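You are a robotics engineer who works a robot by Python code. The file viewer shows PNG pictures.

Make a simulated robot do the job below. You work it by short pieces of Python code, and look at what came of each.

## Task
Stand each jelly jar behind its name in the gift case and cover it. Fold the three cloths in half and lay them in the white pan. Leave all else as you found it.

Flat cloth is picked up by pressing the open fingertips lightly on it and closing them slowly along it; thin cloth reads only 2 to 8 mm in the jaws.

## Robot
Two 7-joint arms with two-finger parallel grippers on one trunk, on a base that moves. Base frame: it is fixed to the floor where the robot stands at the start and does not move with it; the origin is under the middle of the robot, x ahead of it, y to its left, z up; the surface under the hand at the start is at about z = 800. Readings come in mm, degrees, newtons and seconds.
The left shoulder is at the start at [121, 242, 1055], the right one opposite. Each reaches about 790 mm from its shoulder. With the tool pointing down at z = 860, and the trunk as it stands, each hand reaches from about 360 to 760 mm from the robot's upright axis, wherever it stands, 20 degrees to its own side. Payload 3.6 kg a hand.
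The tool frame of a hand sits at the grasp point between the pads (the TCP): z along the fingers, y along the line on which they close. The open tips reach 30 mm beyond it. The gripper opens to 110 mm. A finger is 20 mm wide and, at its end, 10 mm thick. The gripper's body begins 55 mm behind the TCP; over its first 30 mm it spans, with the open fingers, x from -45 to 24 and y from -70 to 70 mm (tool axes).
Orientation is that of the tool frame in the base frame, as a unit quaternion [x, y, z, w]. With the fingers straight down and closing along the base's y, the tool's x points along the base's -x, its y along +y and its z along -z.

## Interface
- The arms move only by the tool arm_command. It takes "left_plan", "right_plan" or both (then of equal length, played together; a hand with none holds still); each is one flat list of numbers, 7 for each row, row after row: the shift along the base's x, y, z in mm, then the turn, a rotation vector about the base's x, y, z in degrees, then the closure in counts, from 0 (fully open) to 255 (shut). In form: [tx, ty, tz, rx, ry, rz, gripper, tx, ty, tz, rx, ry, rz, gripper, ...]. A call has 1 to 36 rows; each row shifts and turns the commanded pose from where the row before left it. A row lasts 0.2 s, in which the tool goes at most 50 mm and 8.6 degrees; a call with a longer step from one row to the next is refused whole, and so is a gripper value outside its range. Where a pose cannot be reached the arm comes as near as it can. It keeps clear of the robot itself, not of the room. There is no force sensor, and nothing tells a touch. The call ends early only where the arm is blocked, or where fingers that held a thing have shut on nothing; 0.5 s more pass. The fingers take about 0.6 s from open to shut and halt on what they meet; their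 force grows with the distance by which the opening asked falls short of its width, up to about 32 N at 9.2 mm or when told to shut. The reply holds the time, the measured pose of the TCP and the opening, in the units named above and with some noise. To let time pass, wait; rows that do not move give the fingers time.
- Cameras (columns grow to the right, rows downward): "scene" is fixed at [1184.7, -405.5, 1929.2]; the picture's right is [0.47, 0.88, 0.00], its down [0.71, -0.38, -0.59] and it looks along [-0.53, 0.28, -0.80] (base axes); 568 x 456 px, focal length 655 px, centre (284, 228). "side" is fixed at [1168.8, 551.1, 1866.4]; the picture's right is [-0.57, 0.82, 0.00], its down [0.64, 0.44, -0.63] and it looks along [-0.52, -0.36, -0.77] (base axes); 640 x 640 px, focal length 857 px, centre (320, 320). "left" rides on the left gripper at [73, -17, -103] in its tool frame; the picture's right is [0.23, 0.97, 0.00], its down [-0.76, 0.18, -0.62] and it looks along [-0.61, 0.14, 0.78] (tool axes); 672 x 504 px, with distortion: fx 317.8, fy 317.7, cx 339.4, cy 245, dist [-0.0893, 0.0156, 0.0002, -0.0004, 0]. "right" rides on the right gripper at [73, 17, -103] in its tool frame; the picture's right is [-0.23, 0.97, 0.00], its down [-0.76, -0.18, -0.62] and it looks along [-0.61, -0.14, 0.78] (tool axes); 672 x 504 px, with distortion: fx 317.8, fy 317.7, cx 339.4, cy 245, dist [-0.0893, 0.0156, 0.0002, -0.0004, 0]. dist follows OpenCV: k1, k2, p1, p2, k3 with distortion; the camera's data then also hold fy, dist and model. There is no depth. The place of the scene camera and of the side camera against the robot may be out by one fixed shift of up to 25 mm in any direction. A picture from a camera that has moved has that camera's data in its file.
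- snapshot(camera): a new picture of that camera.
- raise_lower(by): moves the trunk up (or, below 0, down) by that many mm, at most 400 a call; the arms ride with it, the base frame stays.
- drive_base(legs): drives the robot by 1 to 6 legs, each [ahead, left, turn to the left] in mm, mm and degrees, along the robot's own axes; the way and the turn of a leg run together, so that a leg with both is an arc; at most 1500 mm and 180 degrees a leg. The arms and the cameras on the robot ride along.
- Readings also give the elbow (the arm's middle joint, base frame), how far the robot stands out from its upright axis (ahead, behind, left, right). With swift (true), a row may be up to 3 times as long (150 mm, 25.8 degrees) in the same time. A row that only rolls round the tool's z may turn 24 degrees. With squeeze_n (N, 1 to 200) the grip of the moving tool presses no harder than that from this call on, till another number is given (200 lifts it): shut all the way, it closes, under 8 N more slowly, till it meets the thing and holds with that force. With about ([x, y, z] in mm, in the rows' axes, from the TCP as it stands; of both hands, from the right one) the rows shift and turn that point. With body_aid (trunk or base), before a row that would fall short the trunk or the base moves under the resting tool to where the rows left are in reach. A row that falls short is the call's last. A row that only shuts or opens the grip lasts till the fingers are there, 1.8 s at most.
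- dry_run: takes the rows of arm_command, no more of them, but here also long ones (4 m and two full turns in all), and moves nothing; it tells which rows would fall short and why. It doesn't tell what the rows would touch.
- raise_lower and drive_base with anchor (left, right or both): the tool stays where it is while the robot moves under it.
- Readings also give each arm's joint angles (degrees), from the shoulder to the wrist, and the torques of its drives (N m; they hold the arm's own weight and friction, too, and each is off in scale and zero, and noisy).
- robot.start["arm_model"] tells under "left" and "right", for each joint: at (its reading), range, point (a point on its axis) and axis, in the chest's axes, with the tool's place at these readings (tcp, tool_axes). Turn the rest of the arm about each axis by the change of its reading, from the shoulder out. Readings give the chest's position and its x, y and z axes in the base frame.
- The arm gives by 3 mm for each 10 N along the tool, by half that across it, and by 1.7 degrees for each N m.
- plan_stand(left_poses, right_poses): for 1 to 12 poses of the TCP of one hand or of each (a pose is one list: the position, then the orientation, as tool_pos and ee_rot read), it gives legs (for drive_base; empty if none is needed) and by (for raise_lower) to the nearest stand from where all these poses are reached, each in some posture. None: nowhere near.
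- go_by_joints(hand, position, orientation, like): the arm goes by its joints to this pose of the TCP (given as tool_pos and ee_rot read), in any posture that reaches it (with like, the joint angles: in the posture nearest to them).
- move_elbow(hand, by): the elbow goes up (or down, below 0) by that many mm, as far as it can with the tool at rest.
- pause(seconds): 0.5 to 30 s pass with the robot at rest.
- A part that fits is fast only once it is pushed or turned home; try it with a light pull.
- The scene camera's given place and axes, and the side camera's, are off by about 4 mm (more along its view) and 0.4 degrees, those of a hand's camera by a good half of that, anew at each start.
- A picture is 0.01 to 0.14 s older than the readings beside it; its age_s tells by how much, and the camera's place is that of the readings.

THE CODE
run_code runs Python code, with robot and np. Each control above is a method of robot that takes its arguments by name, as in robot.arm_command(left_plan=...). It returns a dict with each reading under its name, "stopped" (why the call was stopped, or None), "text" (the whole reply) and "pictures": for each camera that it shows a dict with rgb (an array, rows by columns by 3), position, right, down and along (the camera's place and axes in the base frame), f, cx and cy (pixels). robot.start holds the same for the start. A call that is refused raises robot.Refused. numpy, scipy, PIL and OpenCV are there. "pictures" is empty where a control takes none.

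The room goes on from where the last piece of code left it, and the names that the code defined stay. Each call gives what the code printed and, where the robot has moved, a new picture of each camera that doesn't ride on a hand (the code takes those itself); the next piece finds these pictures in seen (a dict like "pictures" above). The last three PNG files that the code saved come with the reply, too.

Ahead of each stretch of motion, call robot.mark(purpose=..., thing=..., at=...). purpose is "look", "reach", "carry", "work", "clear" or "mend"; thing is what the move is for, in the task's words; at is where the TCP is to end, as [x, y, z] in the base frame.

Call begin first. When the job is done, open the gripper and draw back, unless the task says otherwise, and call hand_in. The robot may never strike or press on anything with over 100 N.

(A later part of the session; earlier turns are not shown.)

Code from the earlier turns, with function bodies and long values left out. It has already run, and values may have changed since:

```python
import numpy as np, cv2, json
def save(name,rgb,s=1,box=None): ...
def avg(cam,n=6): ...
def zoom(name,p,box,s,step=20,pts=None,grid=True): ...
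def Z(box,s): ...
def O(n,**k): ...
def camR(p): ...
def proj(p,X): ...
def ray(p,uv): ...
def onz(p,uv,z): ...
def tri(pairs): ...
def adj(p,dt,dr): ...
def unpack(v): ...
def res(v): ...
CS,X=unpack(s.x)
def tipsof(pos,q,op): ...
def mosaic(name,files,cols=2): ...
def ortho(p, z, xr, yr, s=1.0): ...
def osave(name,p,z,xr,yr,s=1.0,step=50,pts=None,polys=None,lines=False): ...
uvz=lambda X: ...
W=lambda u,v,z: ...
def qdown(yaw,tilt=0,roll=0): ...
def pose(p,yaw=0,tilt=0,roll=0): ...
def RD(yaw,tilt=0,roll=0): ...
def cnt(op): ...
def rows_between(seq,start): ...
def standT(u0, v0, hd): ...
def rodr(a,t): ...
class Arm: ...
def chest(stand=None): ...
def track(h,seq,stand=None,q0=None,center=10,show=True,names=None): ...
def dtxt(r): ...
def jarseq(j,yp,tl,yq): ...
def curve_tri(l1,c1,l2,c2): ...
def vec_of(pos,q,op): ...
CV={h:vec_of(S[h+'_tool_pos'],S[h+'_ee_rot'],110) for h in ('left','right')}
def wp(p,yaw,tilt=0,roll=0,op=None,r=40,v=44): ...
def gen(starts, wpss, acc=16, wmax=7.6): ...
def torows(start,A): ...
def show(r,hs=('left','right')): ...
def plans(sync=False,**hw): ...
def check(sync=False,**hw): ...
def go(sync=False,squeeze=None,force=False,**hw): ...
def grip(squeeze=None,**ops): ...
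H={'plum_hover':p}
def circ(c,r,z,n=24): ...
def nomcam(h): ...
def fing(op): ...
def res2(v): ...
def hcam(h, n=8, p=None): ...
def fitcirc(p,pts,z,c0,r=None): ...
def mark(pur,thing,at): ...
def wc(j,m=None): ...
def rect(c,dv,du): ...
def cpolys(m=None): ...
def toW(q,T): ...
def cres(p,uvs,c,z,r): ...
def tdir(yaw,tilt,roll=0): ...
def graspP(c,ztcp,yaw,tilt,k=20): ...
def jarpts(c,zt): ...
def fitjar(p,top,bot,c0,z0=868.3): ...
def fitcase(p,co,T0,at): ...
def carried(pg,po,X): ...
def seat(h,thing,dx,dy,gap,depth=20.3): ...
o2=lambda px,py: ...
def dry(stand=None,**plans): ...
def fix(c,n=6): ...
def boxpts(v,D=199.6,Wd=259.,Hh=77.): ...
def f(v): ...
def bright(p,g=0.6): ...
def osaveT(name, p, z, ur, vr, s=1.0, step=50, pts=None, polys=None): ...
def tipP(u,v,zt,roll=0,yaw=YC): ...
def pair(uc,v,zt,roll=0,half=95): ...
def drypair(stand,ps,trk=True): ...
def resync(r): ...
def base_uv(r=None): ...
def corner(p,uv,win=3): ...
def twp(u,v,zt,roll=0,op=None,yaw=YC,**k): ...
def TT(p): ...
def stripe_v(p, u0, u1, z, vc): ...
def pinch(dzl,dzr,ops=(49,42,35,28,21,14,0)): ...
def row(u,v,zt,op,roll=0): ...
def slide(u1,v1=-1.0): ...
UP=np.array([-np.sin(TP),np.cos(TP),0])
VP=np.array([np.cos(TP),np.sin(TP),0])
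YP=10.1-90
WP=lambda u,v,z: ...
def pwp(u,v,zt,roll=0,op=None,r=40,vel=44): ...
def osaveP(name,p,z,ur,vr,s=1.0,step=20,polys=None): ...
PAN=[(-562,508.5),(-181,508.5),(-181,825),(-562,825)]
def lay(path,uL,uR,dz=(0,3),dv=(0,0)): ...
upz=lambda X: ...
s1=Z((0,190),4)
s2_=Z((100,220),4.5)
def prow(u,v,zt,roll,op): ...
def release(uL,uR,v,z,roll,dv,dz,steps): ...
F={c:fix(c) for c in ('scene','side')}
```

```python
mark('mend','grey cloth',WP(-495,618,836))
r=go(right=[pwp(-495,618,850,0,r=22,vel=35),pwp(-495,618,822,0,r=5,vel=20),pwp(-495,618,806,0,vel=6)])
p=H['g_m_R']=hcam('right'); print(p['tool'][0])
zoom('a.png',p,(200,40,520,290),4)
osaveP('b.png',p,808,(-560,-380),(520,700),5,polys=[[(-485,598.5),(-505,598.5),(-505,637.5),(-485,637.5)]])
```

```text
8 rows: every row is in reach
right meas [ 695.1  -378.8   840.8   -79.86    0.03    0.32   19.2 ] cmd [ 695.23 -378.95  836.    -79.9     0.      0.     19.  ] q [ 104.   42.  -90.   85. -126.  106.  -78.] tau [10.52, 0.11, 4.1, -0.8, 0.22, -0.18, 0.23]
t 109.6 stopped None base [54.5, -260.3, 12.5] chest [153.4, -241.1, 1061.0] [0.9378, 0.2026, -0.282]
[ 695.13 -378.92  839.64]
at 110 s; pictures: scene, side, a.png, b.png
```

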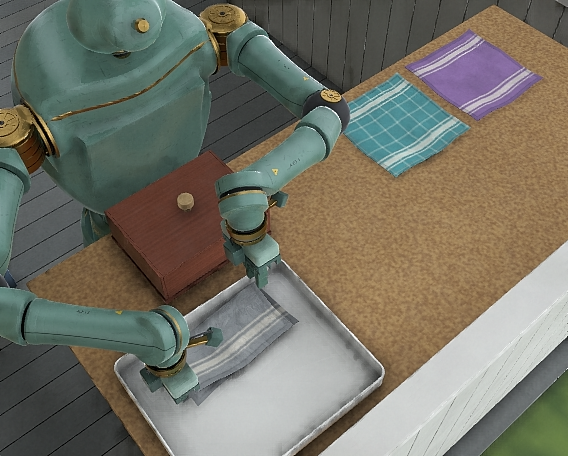

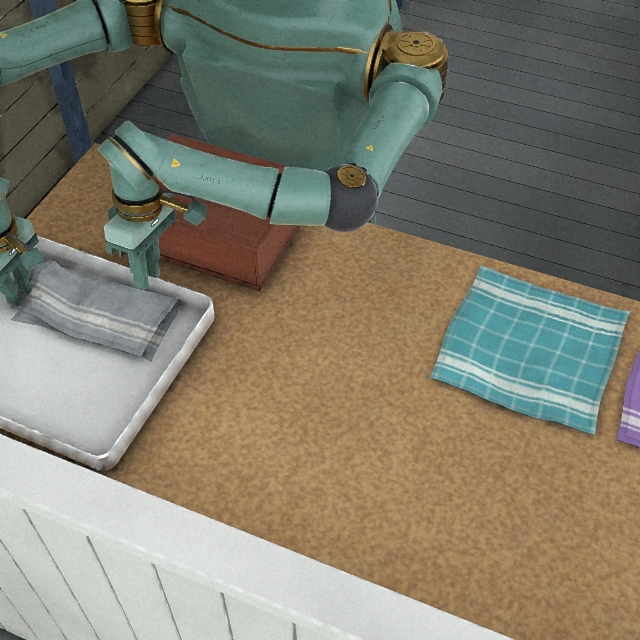

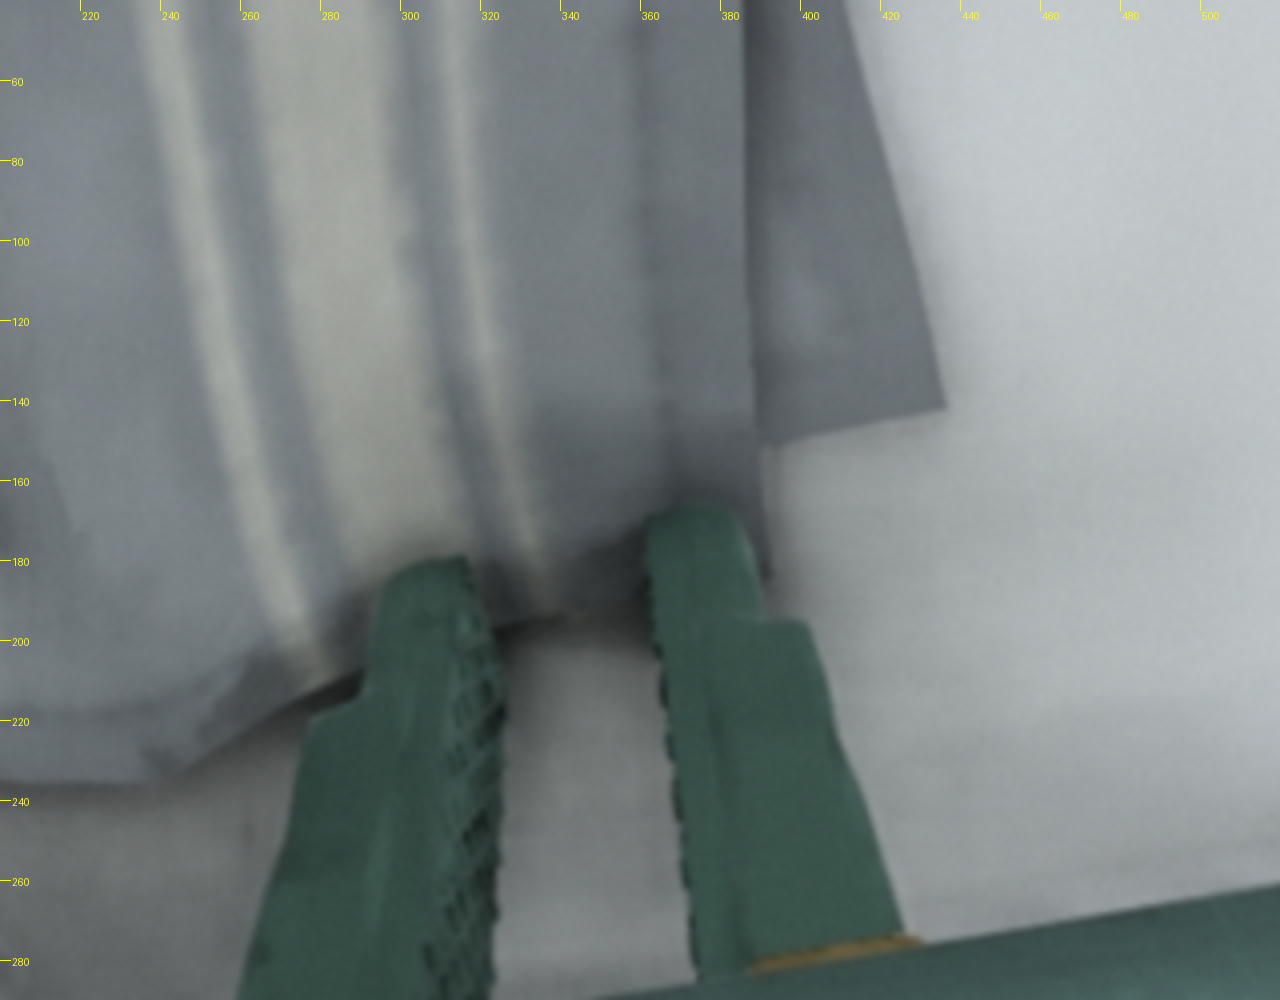

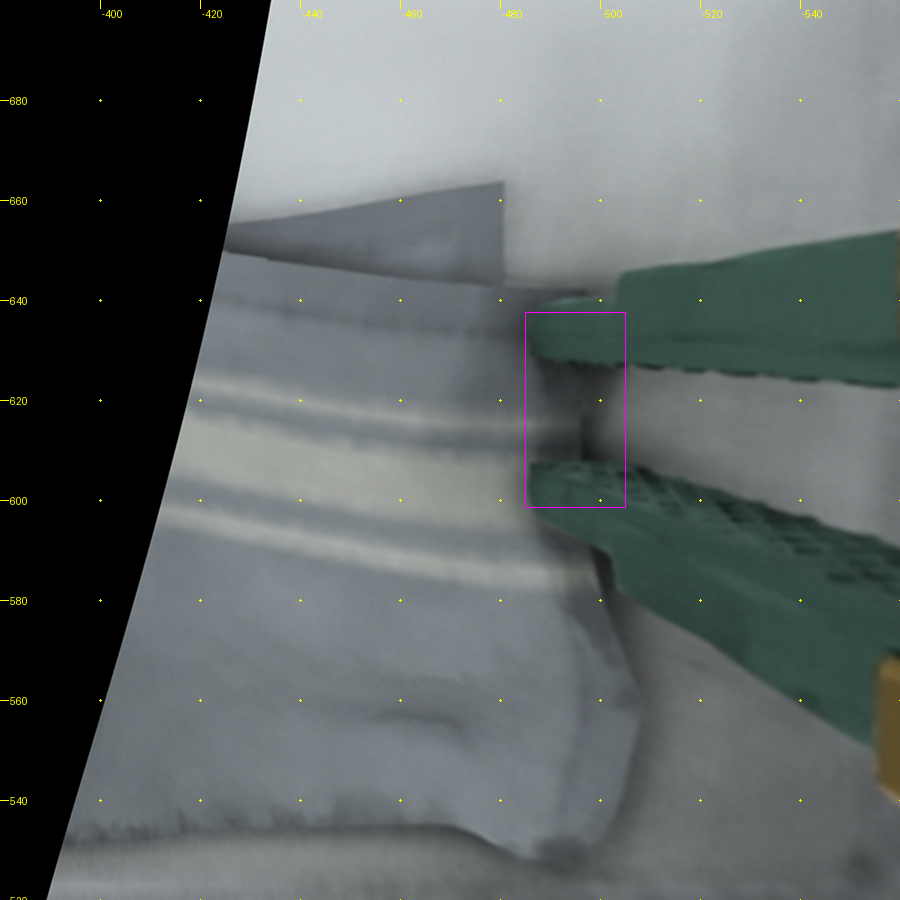

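```python
A=np.array([prow(-495,618,809,0,19)]+[prow(-495+6*t,618+20*t,809,0,19) for t in (0.15,0.4,0.65,0.87,1)])
r=go(right=A)
p=H['g_m2_R']=hcam('right'); F={c:fix(c) for c in ('scene','side')}
osaveP('b.png',p,809,(-560,-380),(520,700),5)
osaveP('t1.png',F['side'],809,(-590,-160),(490,720),1.7,polys=[PAN]); osaveP('t2.png',F['scene'],809,(-590,-160),(490,720),1.7,polys=[PAN]); mosaic('a.png',['t1.png','t2.png'])
```

```text
6 rows: every row is in reach
right meas [ 713.2  -369.9   841.1   -79.86   -0.07    0.09   19.2 ] cmd [ 713.87 -369.54  839.    -79.9     0.      0.     19.  ] q [ 104.   38.  -91.   79. -125.  106.  -80.] tau [13.57, -0.41, 4.65, -1.46, -0.25, -0.32, 0.22]
t 111.0 stopped None base [54.5, -260.3, 12.5] chest [153.9, -241.0, 1060.5] [0.9375, 0.2027, -0.2828]
at 111 s; pictures: scene, side, b.png, a.png
```

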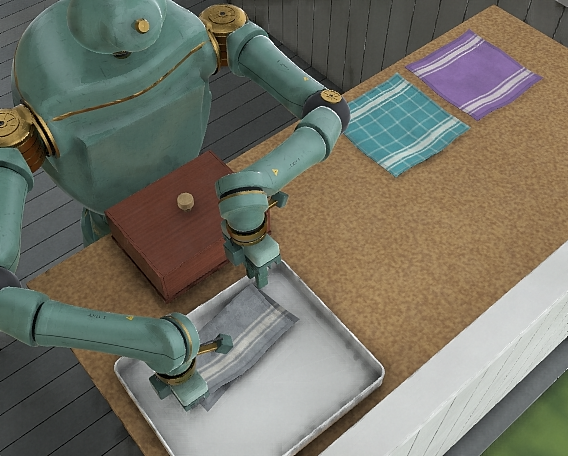

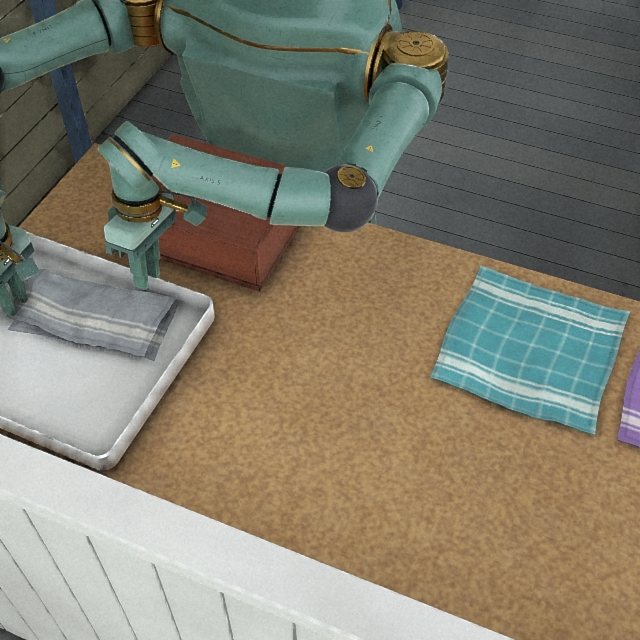

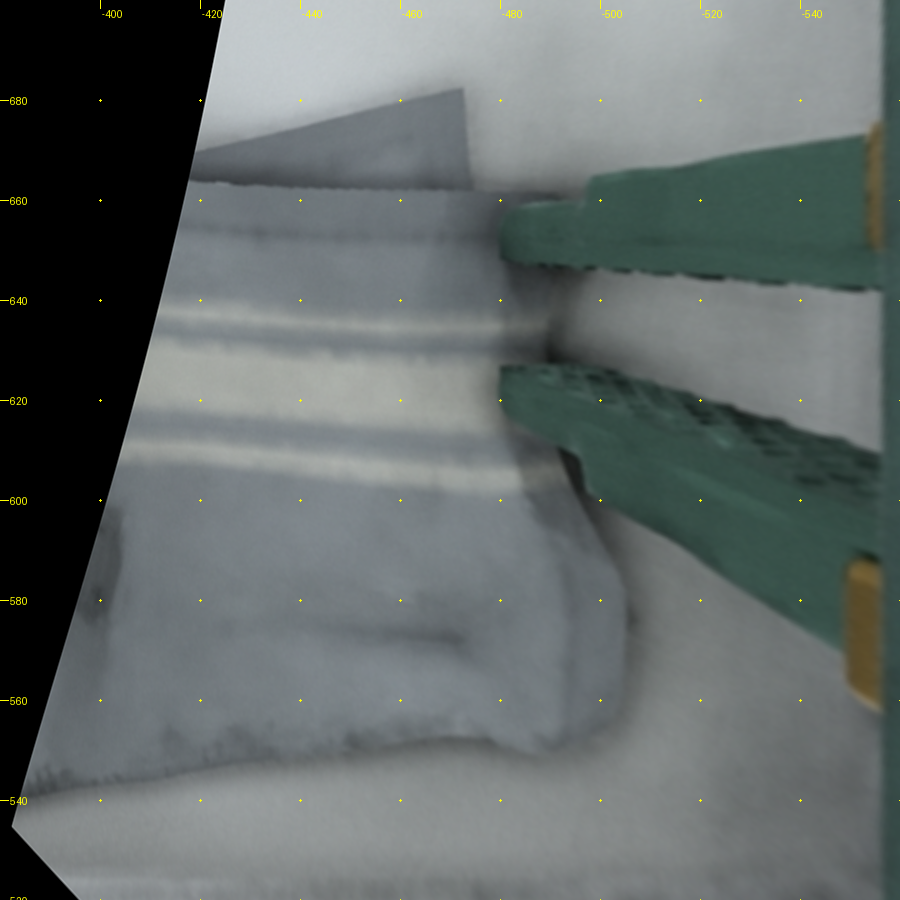

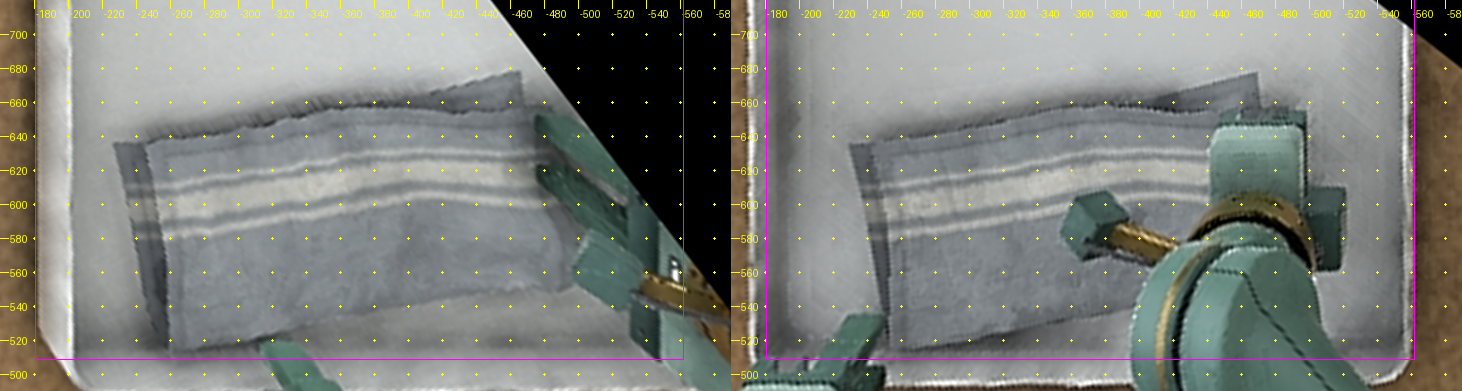

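```python
p=H['g_m2_L']=hcam('left'); print(upz(p['tool'][0]))
osaveP('t1.png',p,806,(-330,-190),(490,680),5,step=10)
osaveP('t2.png',F['side'],806,(-330,-190),(490,680),5,step=10)
mosaic('a.png',['t1.png','t2.png'])
```

```text
[-273.24  556.28  923.59]
at 111 s; pictures: a.png
```

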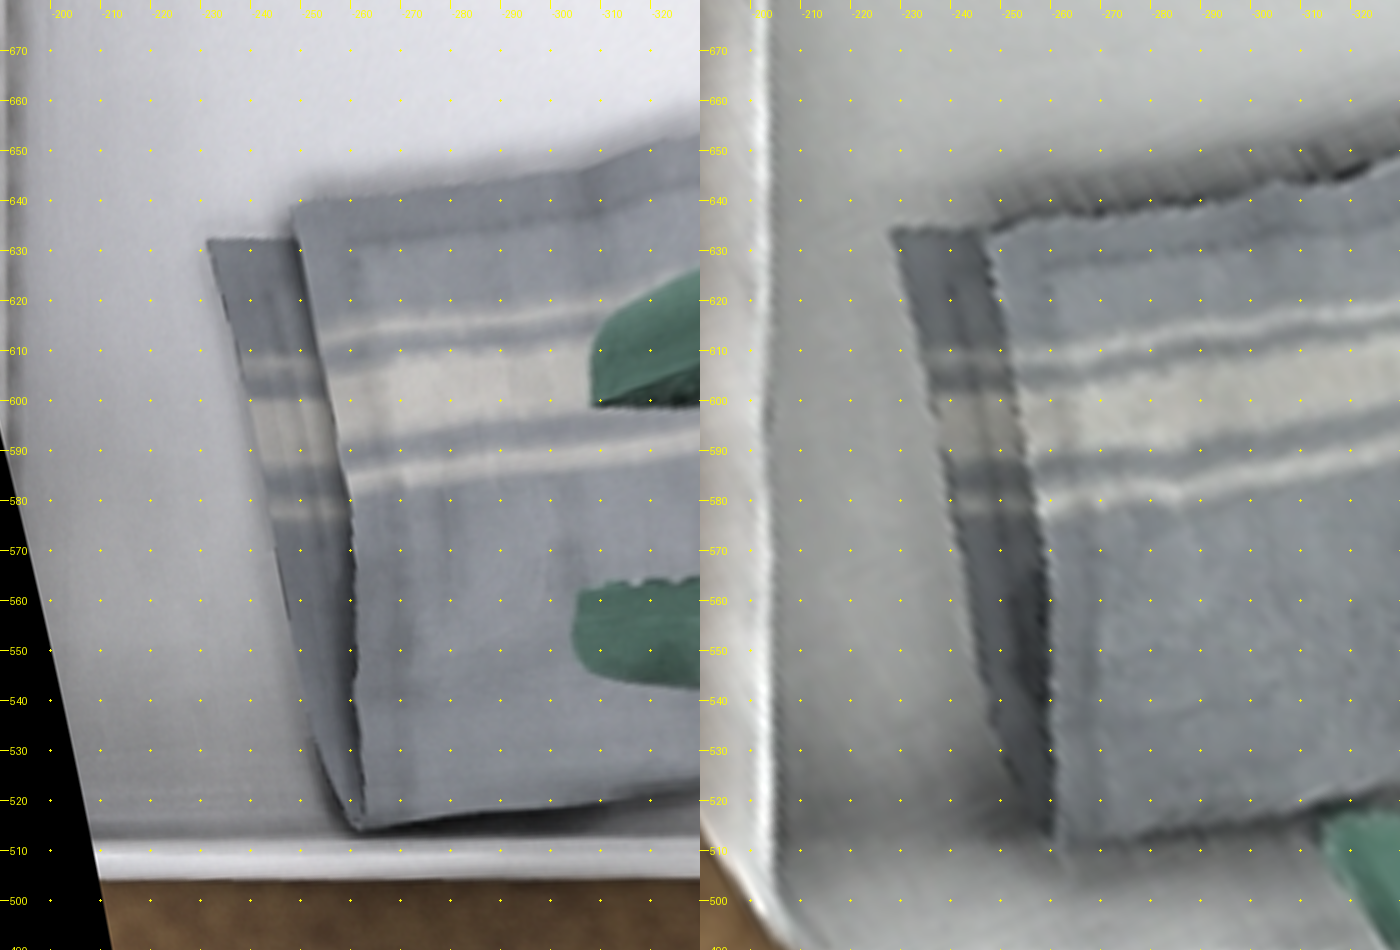

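```python
def pwy(u,v,zt,dyaw,op=None,r=20,vel=40): return wp(WP(u,v,zt+30),YP+dyaw,0,0,op=op,r=r,v=vel)
mark('mend','grey cloth',WP(-234.5,599,834))
r=go(left=[pwy(-234.5,599,850,12,op=34,vel=35),pwy(-234.5,599,820,12,r=5,vel=20),pwy(-234.5,599,804,12,vel=6)])
p=H['g_m3_L']=hcam('left'); zc=r['left_tool_pos'][2]-30
zoom('a.png',p,(200,40,520,290),4)
```

```text
8 rows: every row is in reach
left meas [ 630.7  -125.7   834.7   -68.08    0.35    0.1    33.9 ] cmd [ 630.84 -125.82  834.    -67.9     0.      0.     34.  ] q [  95.    7.  -78.   70.  116. -118.   21.] tau [18.37, -1.69, 4.16, 2.19, -0.16, 0.12, -0.31]
t 112.9 stopped None base [54.5, -260.3, 12.5] chest [153.8, -241.0, 1060.6] [0.9375, 0.2027, -0.2827]
at 113 s; pictures: scene, side, a.png
```

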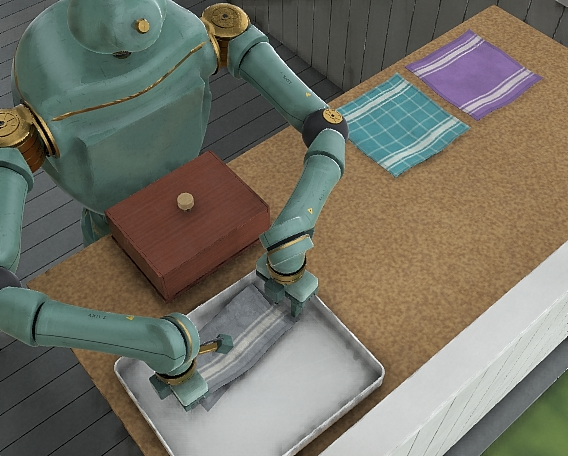

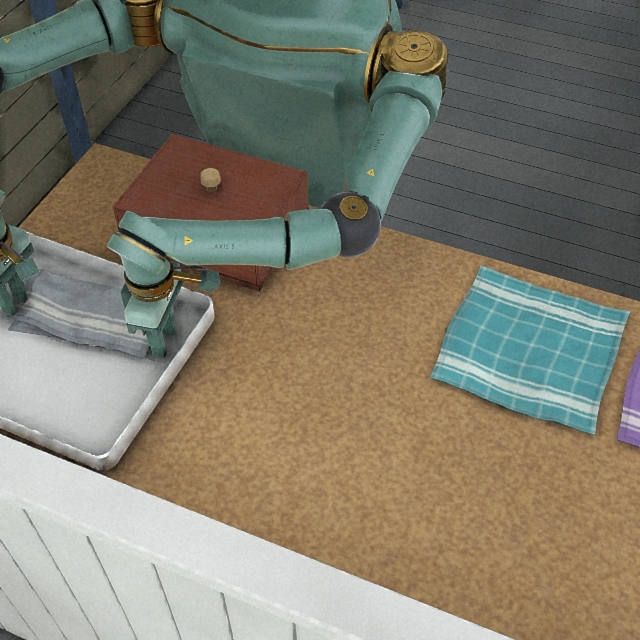

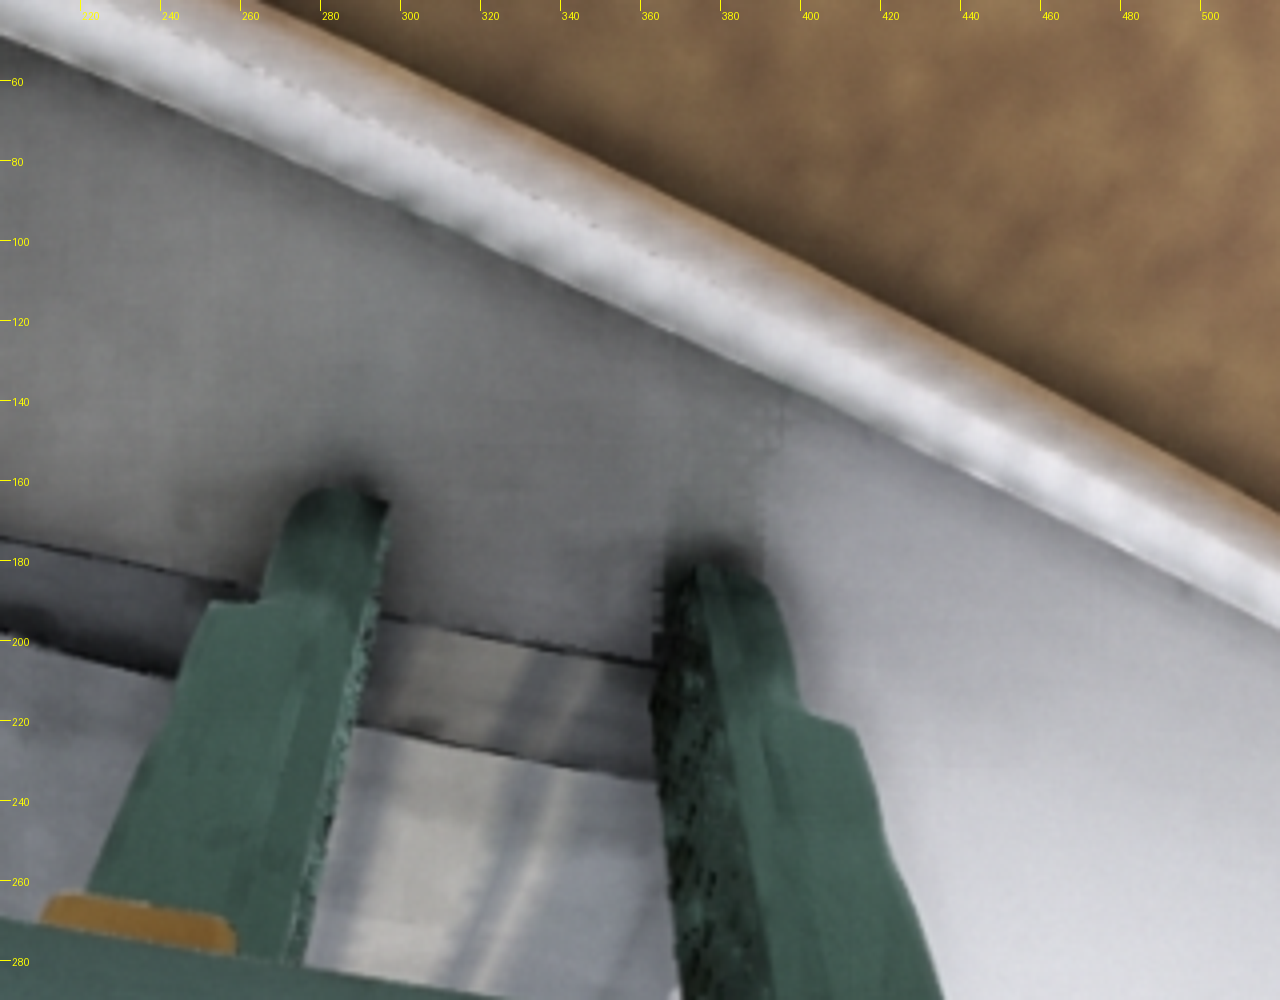

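```python
c=CV['left'].copy(); c[2]-=2.2
A=np.array([prow(-489,638,809,0,19)]*2+[prow(-489+8*t,638+19*t,809,0,19) for t in (0.15,0.4,0.65,0.87,1)])
r=go(left=np.array([c]*len(A)),right=A)
p=H['g_m4_R']=hcam('right'); F={c:fix(c) for c in ('scene','side')}
osaveP('b.png',p,809,(-560,-380),(530,710),5)
osaveP('t1.png',F['side'],809,(-590,-160),(490,720),1.7,polys=[PAN]); osaveP('t2.png',F['scene'],809,(-590,-160),(490,720),1.7,polys=[PAN]); mosaic('a.png',['t1.png','t2.png'])
zoom('c.png',hcam('left'),(100,40,560,320),2.5)
```

```text
7 rows: every row is in reach
left meas [ 630.8  -125.7   834.4   -68.24    0.38   -0.16   33.9 ] cmd [ 630.84 -125.82  831.8   -67.9     0.      0.     34.  ] q [  95.    7.  -78.   70.  116. -118.   21.] tau [16.5, -1.26, 2.95, 2.37, -0.13, 0.13, -0.21]
right meas [ 730.5  -358.6   841.2   -79.86    0.01    0.16   19.2 ] cmd [ 731.17 -358.33  839.    -79.9     0.      0.     19.  ] q [ 104.   34.  -91.   72. -124.  106.  -83.] tau [14.67, -0.45, 5.1, -0.97, -0.21, -0.29, 0.19]
t 114.6 stopped None base [54.5, -260.3, 12.5] chest [153.4, -241.0, 1060.6] [0.9376, 0.2027, -0.2824]
at 115 s; pictures: scene, side, b.png, a.png, c.png
```

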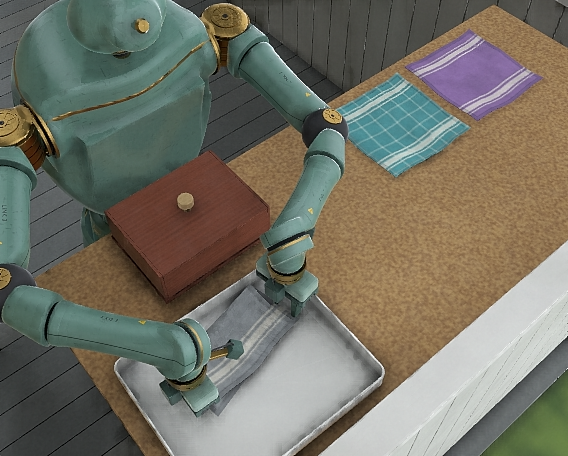

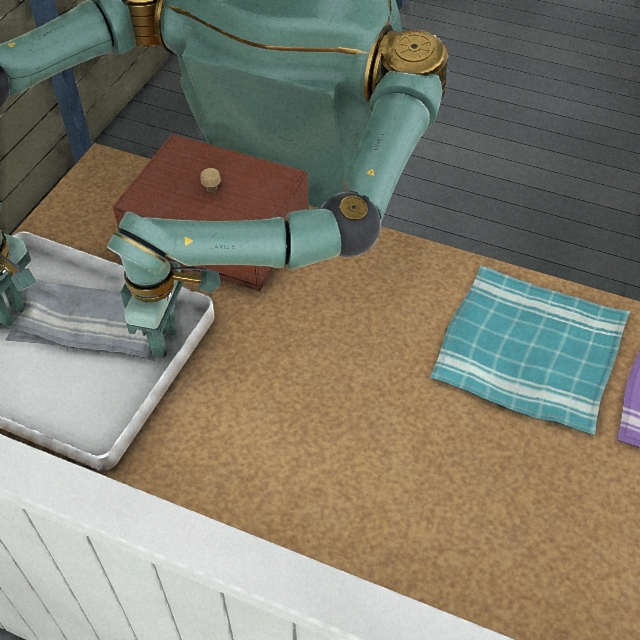

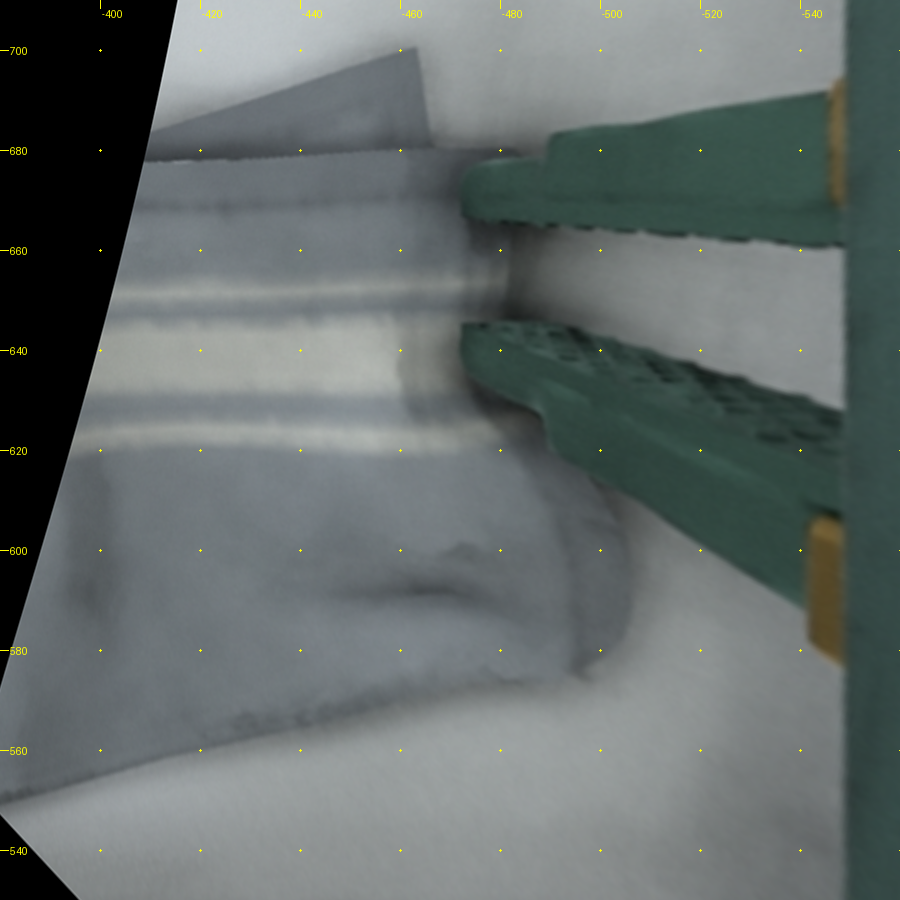

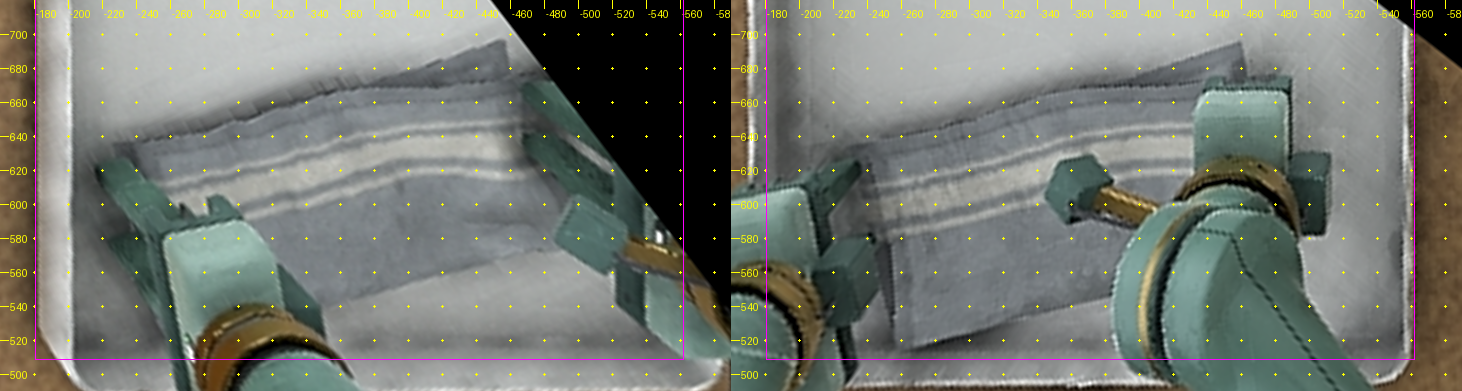

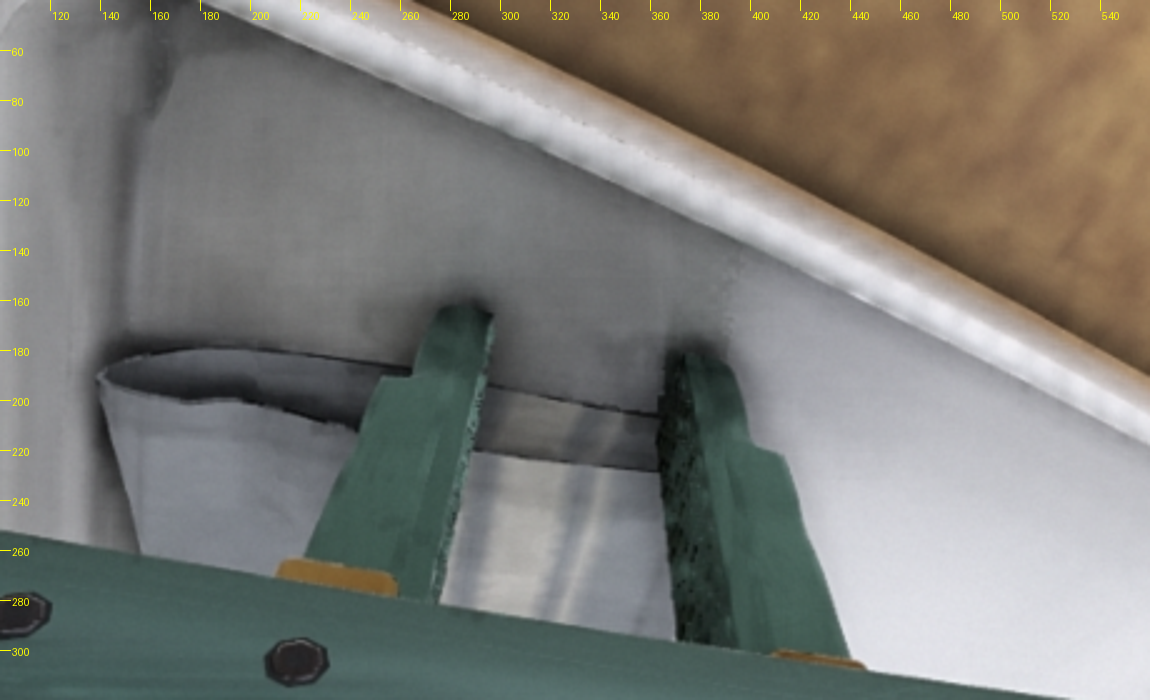

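```python
A=np.array([prow(-481-14*t,657-42*t,809,0,19) for t in (0.08,0.22,0.4,0.58,0.76,0.92,1)])
r=go(right=A)
p=H['g_m5_R']=hcam('right'); F={c:fix(c) for c in ('scene','side')}
osaveP('b.png',p,809,(-560,-380),(500,680),5,step=10)
osaveP('t1.png',F['side'],809,(-590,-160),(490,720),1.7,polys=[PAN]); osaveP('t2.png',F['scene'],809,(-590,-160),(490,720),1.7,polys=[PAN]); mosaic('a.png',['t1.png','t2.png'])
```

```text
7 rows: every row is in reach
right meas [ 692.6  -379.    840.8   -80.02    0.03    0.32   19.2 ] cmd [ 692.28 -379.48  839.    -79.9     0.      0.     19.  ] q [ 104.   42.  -91.   86. -125.  106.  -77.] tau [12.65, 0.68, 4.83, -1.28, -0.02, 0.19, 0.2]
t 116.3 stopped None base [54.5, -260.3, 12.5] chest [153.6, -241.0, 1060.6] [0.9376, 0.2028, -0.2825]
at 116 s; pictures: scene, side, b.png, a.png
```

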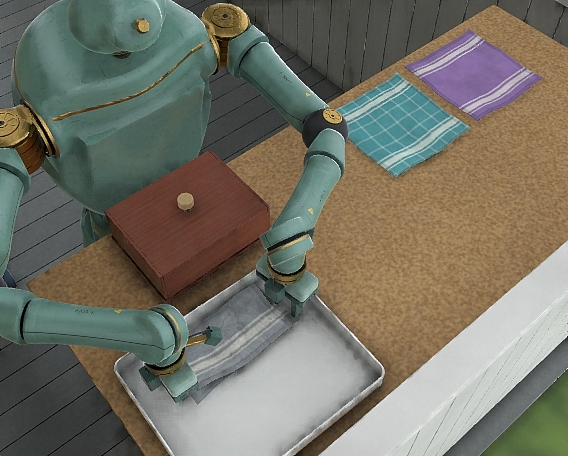

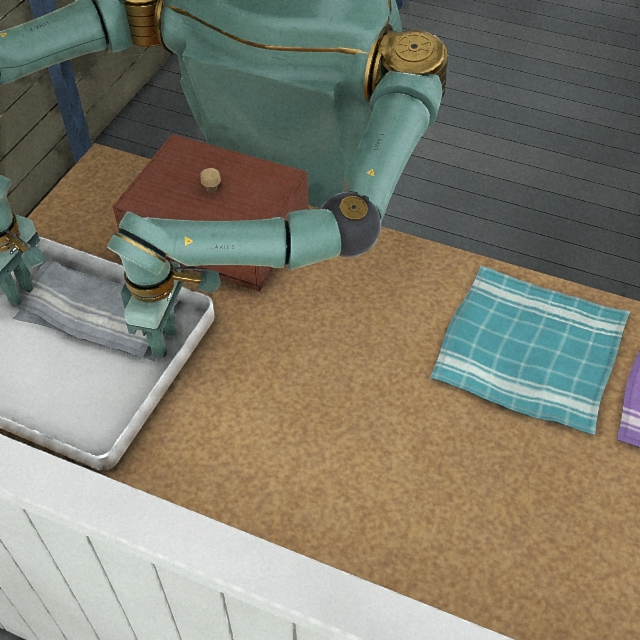

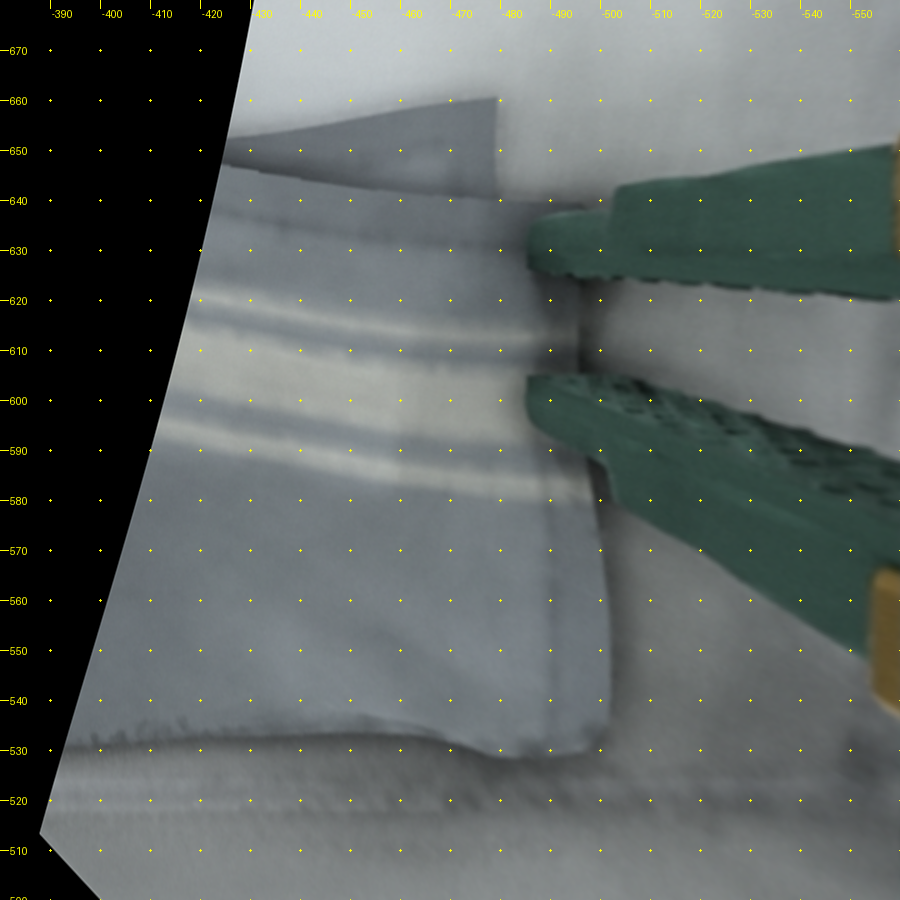

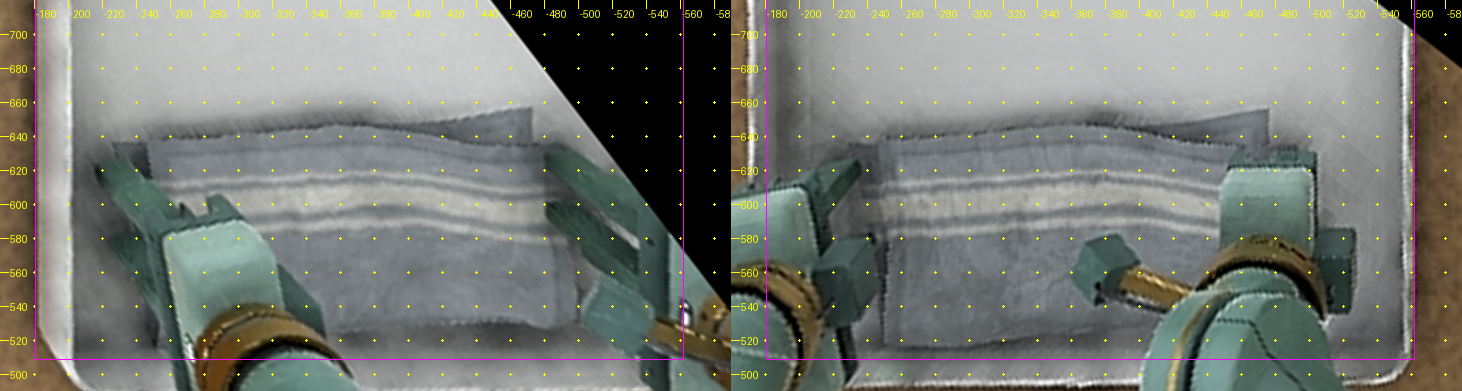

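```python
A=[prow(-495,615,815,0,19),prow(-495.5,613,820,0,19),prow(-496,609.5,820,0,32),prow(-496,609.5,814,0,32),prow(-496,609.5,808,0,32),prow(-496,609.5,808,0,32)]
for o in (28,24,20,16,12): A.append(prow(-496,609.5-(32-o)/2*0.8,808,0,o))
A.append(prow(-496,599,808,0,0)); A.append(A[-1])
r=go(right=np.array(A))
p=H['g_m6_R']=hcam('right')
osaveP('b.png',p,809,(-560,-380),(500,680),5,step=10); zoom('a.png',p,(200,40,520,290),4)
```

```text
13 rows: every row is in reach
right meas [ 677.   -382.4   840.8   -79.86    0.19    0.31    2.7 ] cmd [ 676.7  -383.27  838.    -79.9     0.      0.      0.  ] q [ 104.   44.  -91.   91. -126.  106.  -74.] tau [12.24, 0.76, 4.65, -0.91, 0.05, 0.1, 0.23]
t 119.0 stopped None base [54.5, -260.3, 12.5] chest [153.6, -241.0, 1060.6] [0.9376, 0.2028, -0.2826]
at 119 s; pictures: scene, side, b.png, a.png
```

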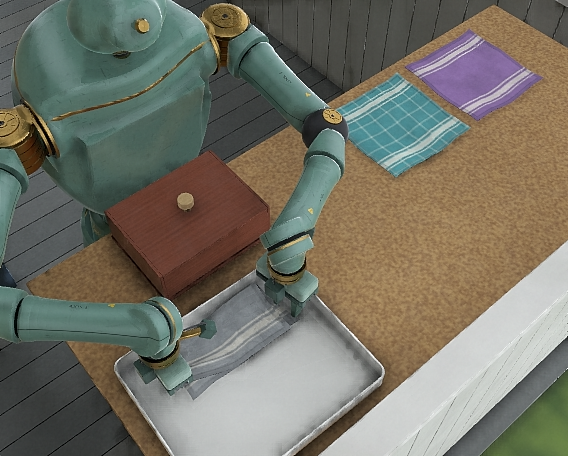

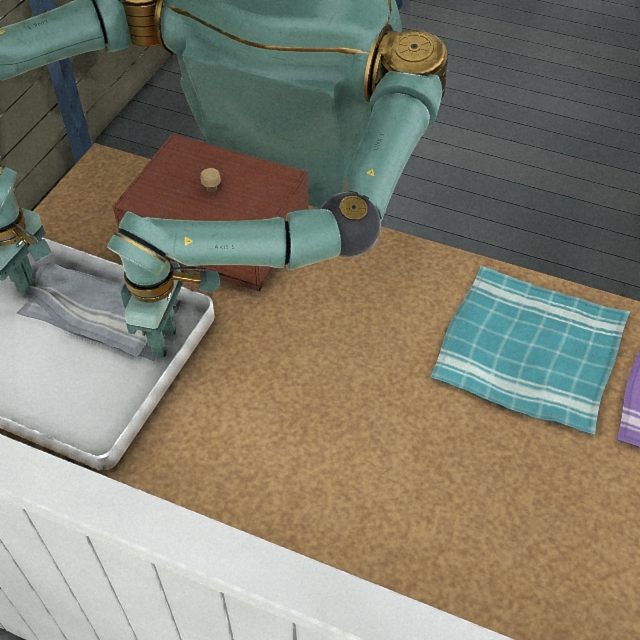

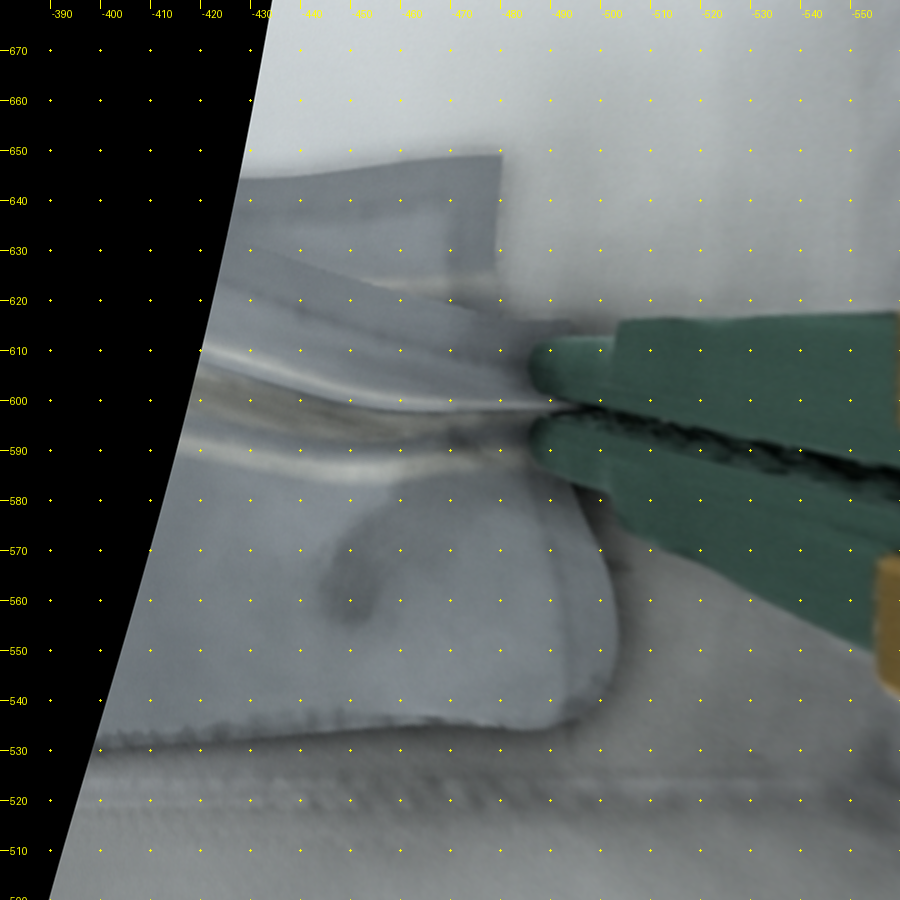

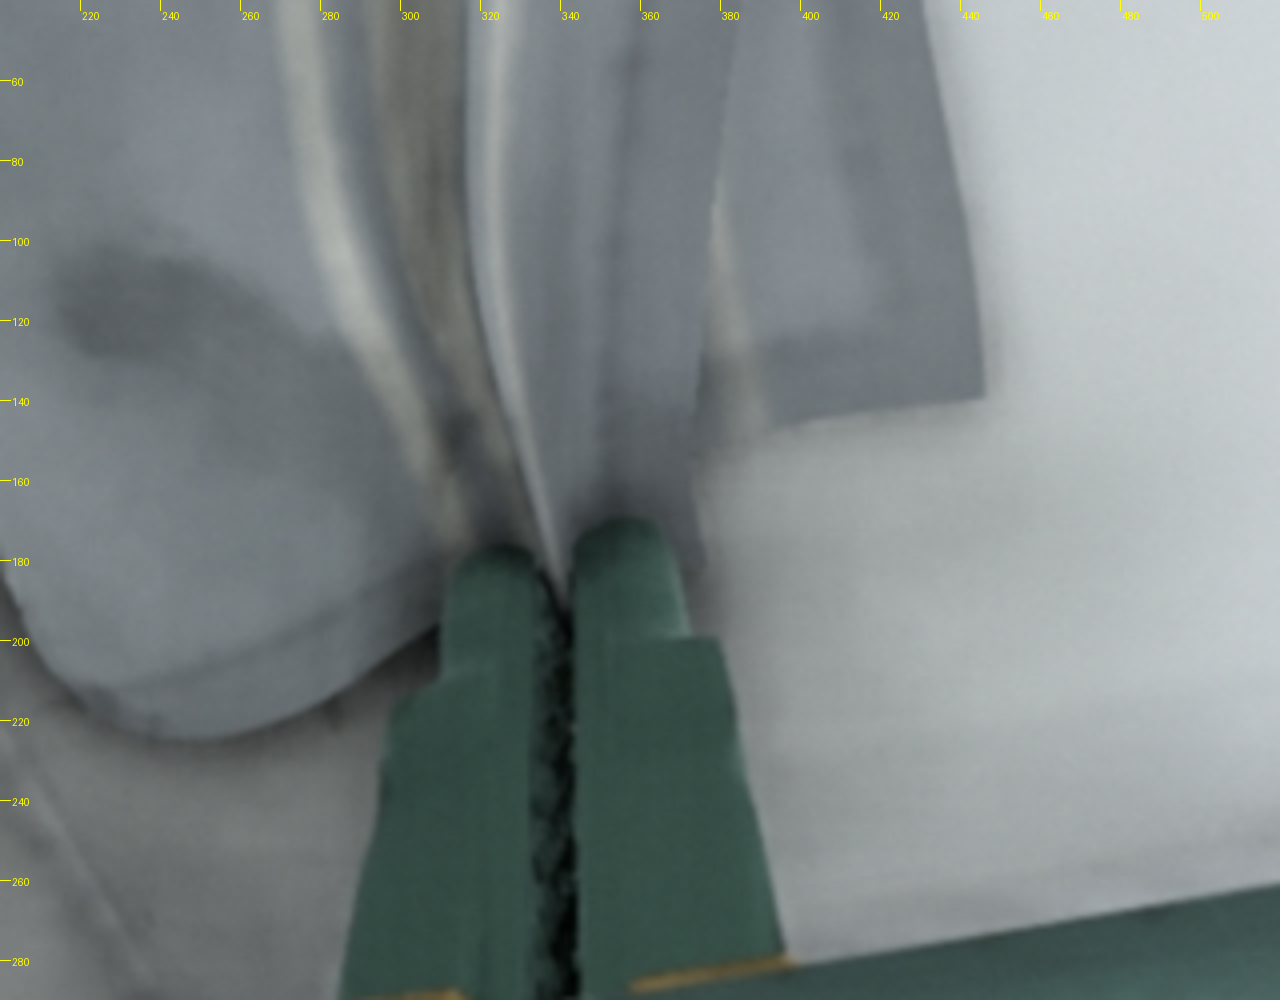

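```python
r=go(right=[pwp(-494,590,845,0,r=15,vel=14),pwp(-490,594,871,0,vel=12)])
p=H['g_m7_R']=hcam('right'); F={c:fix(c) for c in ('scene','side')}
osaveP('b.png',p,810,(-560,-380),(500,680),5,step=10); zoom('c.png',F['side'],(0,220,200,380),5)
zoom('a.png',hcam('left'),(100,40,560,320),2.5)
```

```text
6 rows: every row is in reach
right meas [ 670.1  -378.    901.1   -79.86    0.34    0.13    2.7 ] cmd [ 670.72 -378.24  901.    -79.9     0.      0.      0.  ] q [ 112.   44.  -91.   92. -124.  113.  -77.] tau [16.11, -0.91, 6.01, -2.04, -0.02, 0.03, 0.18]
t 120.8 stopped None base [54.5, -260.3, 12.5] chest [153.9, -241.1, 1060.5] [0.9375, 0.2028, -0.2829]
at 121 s; pictures: scene, side, b.png, c.png, a.png
```

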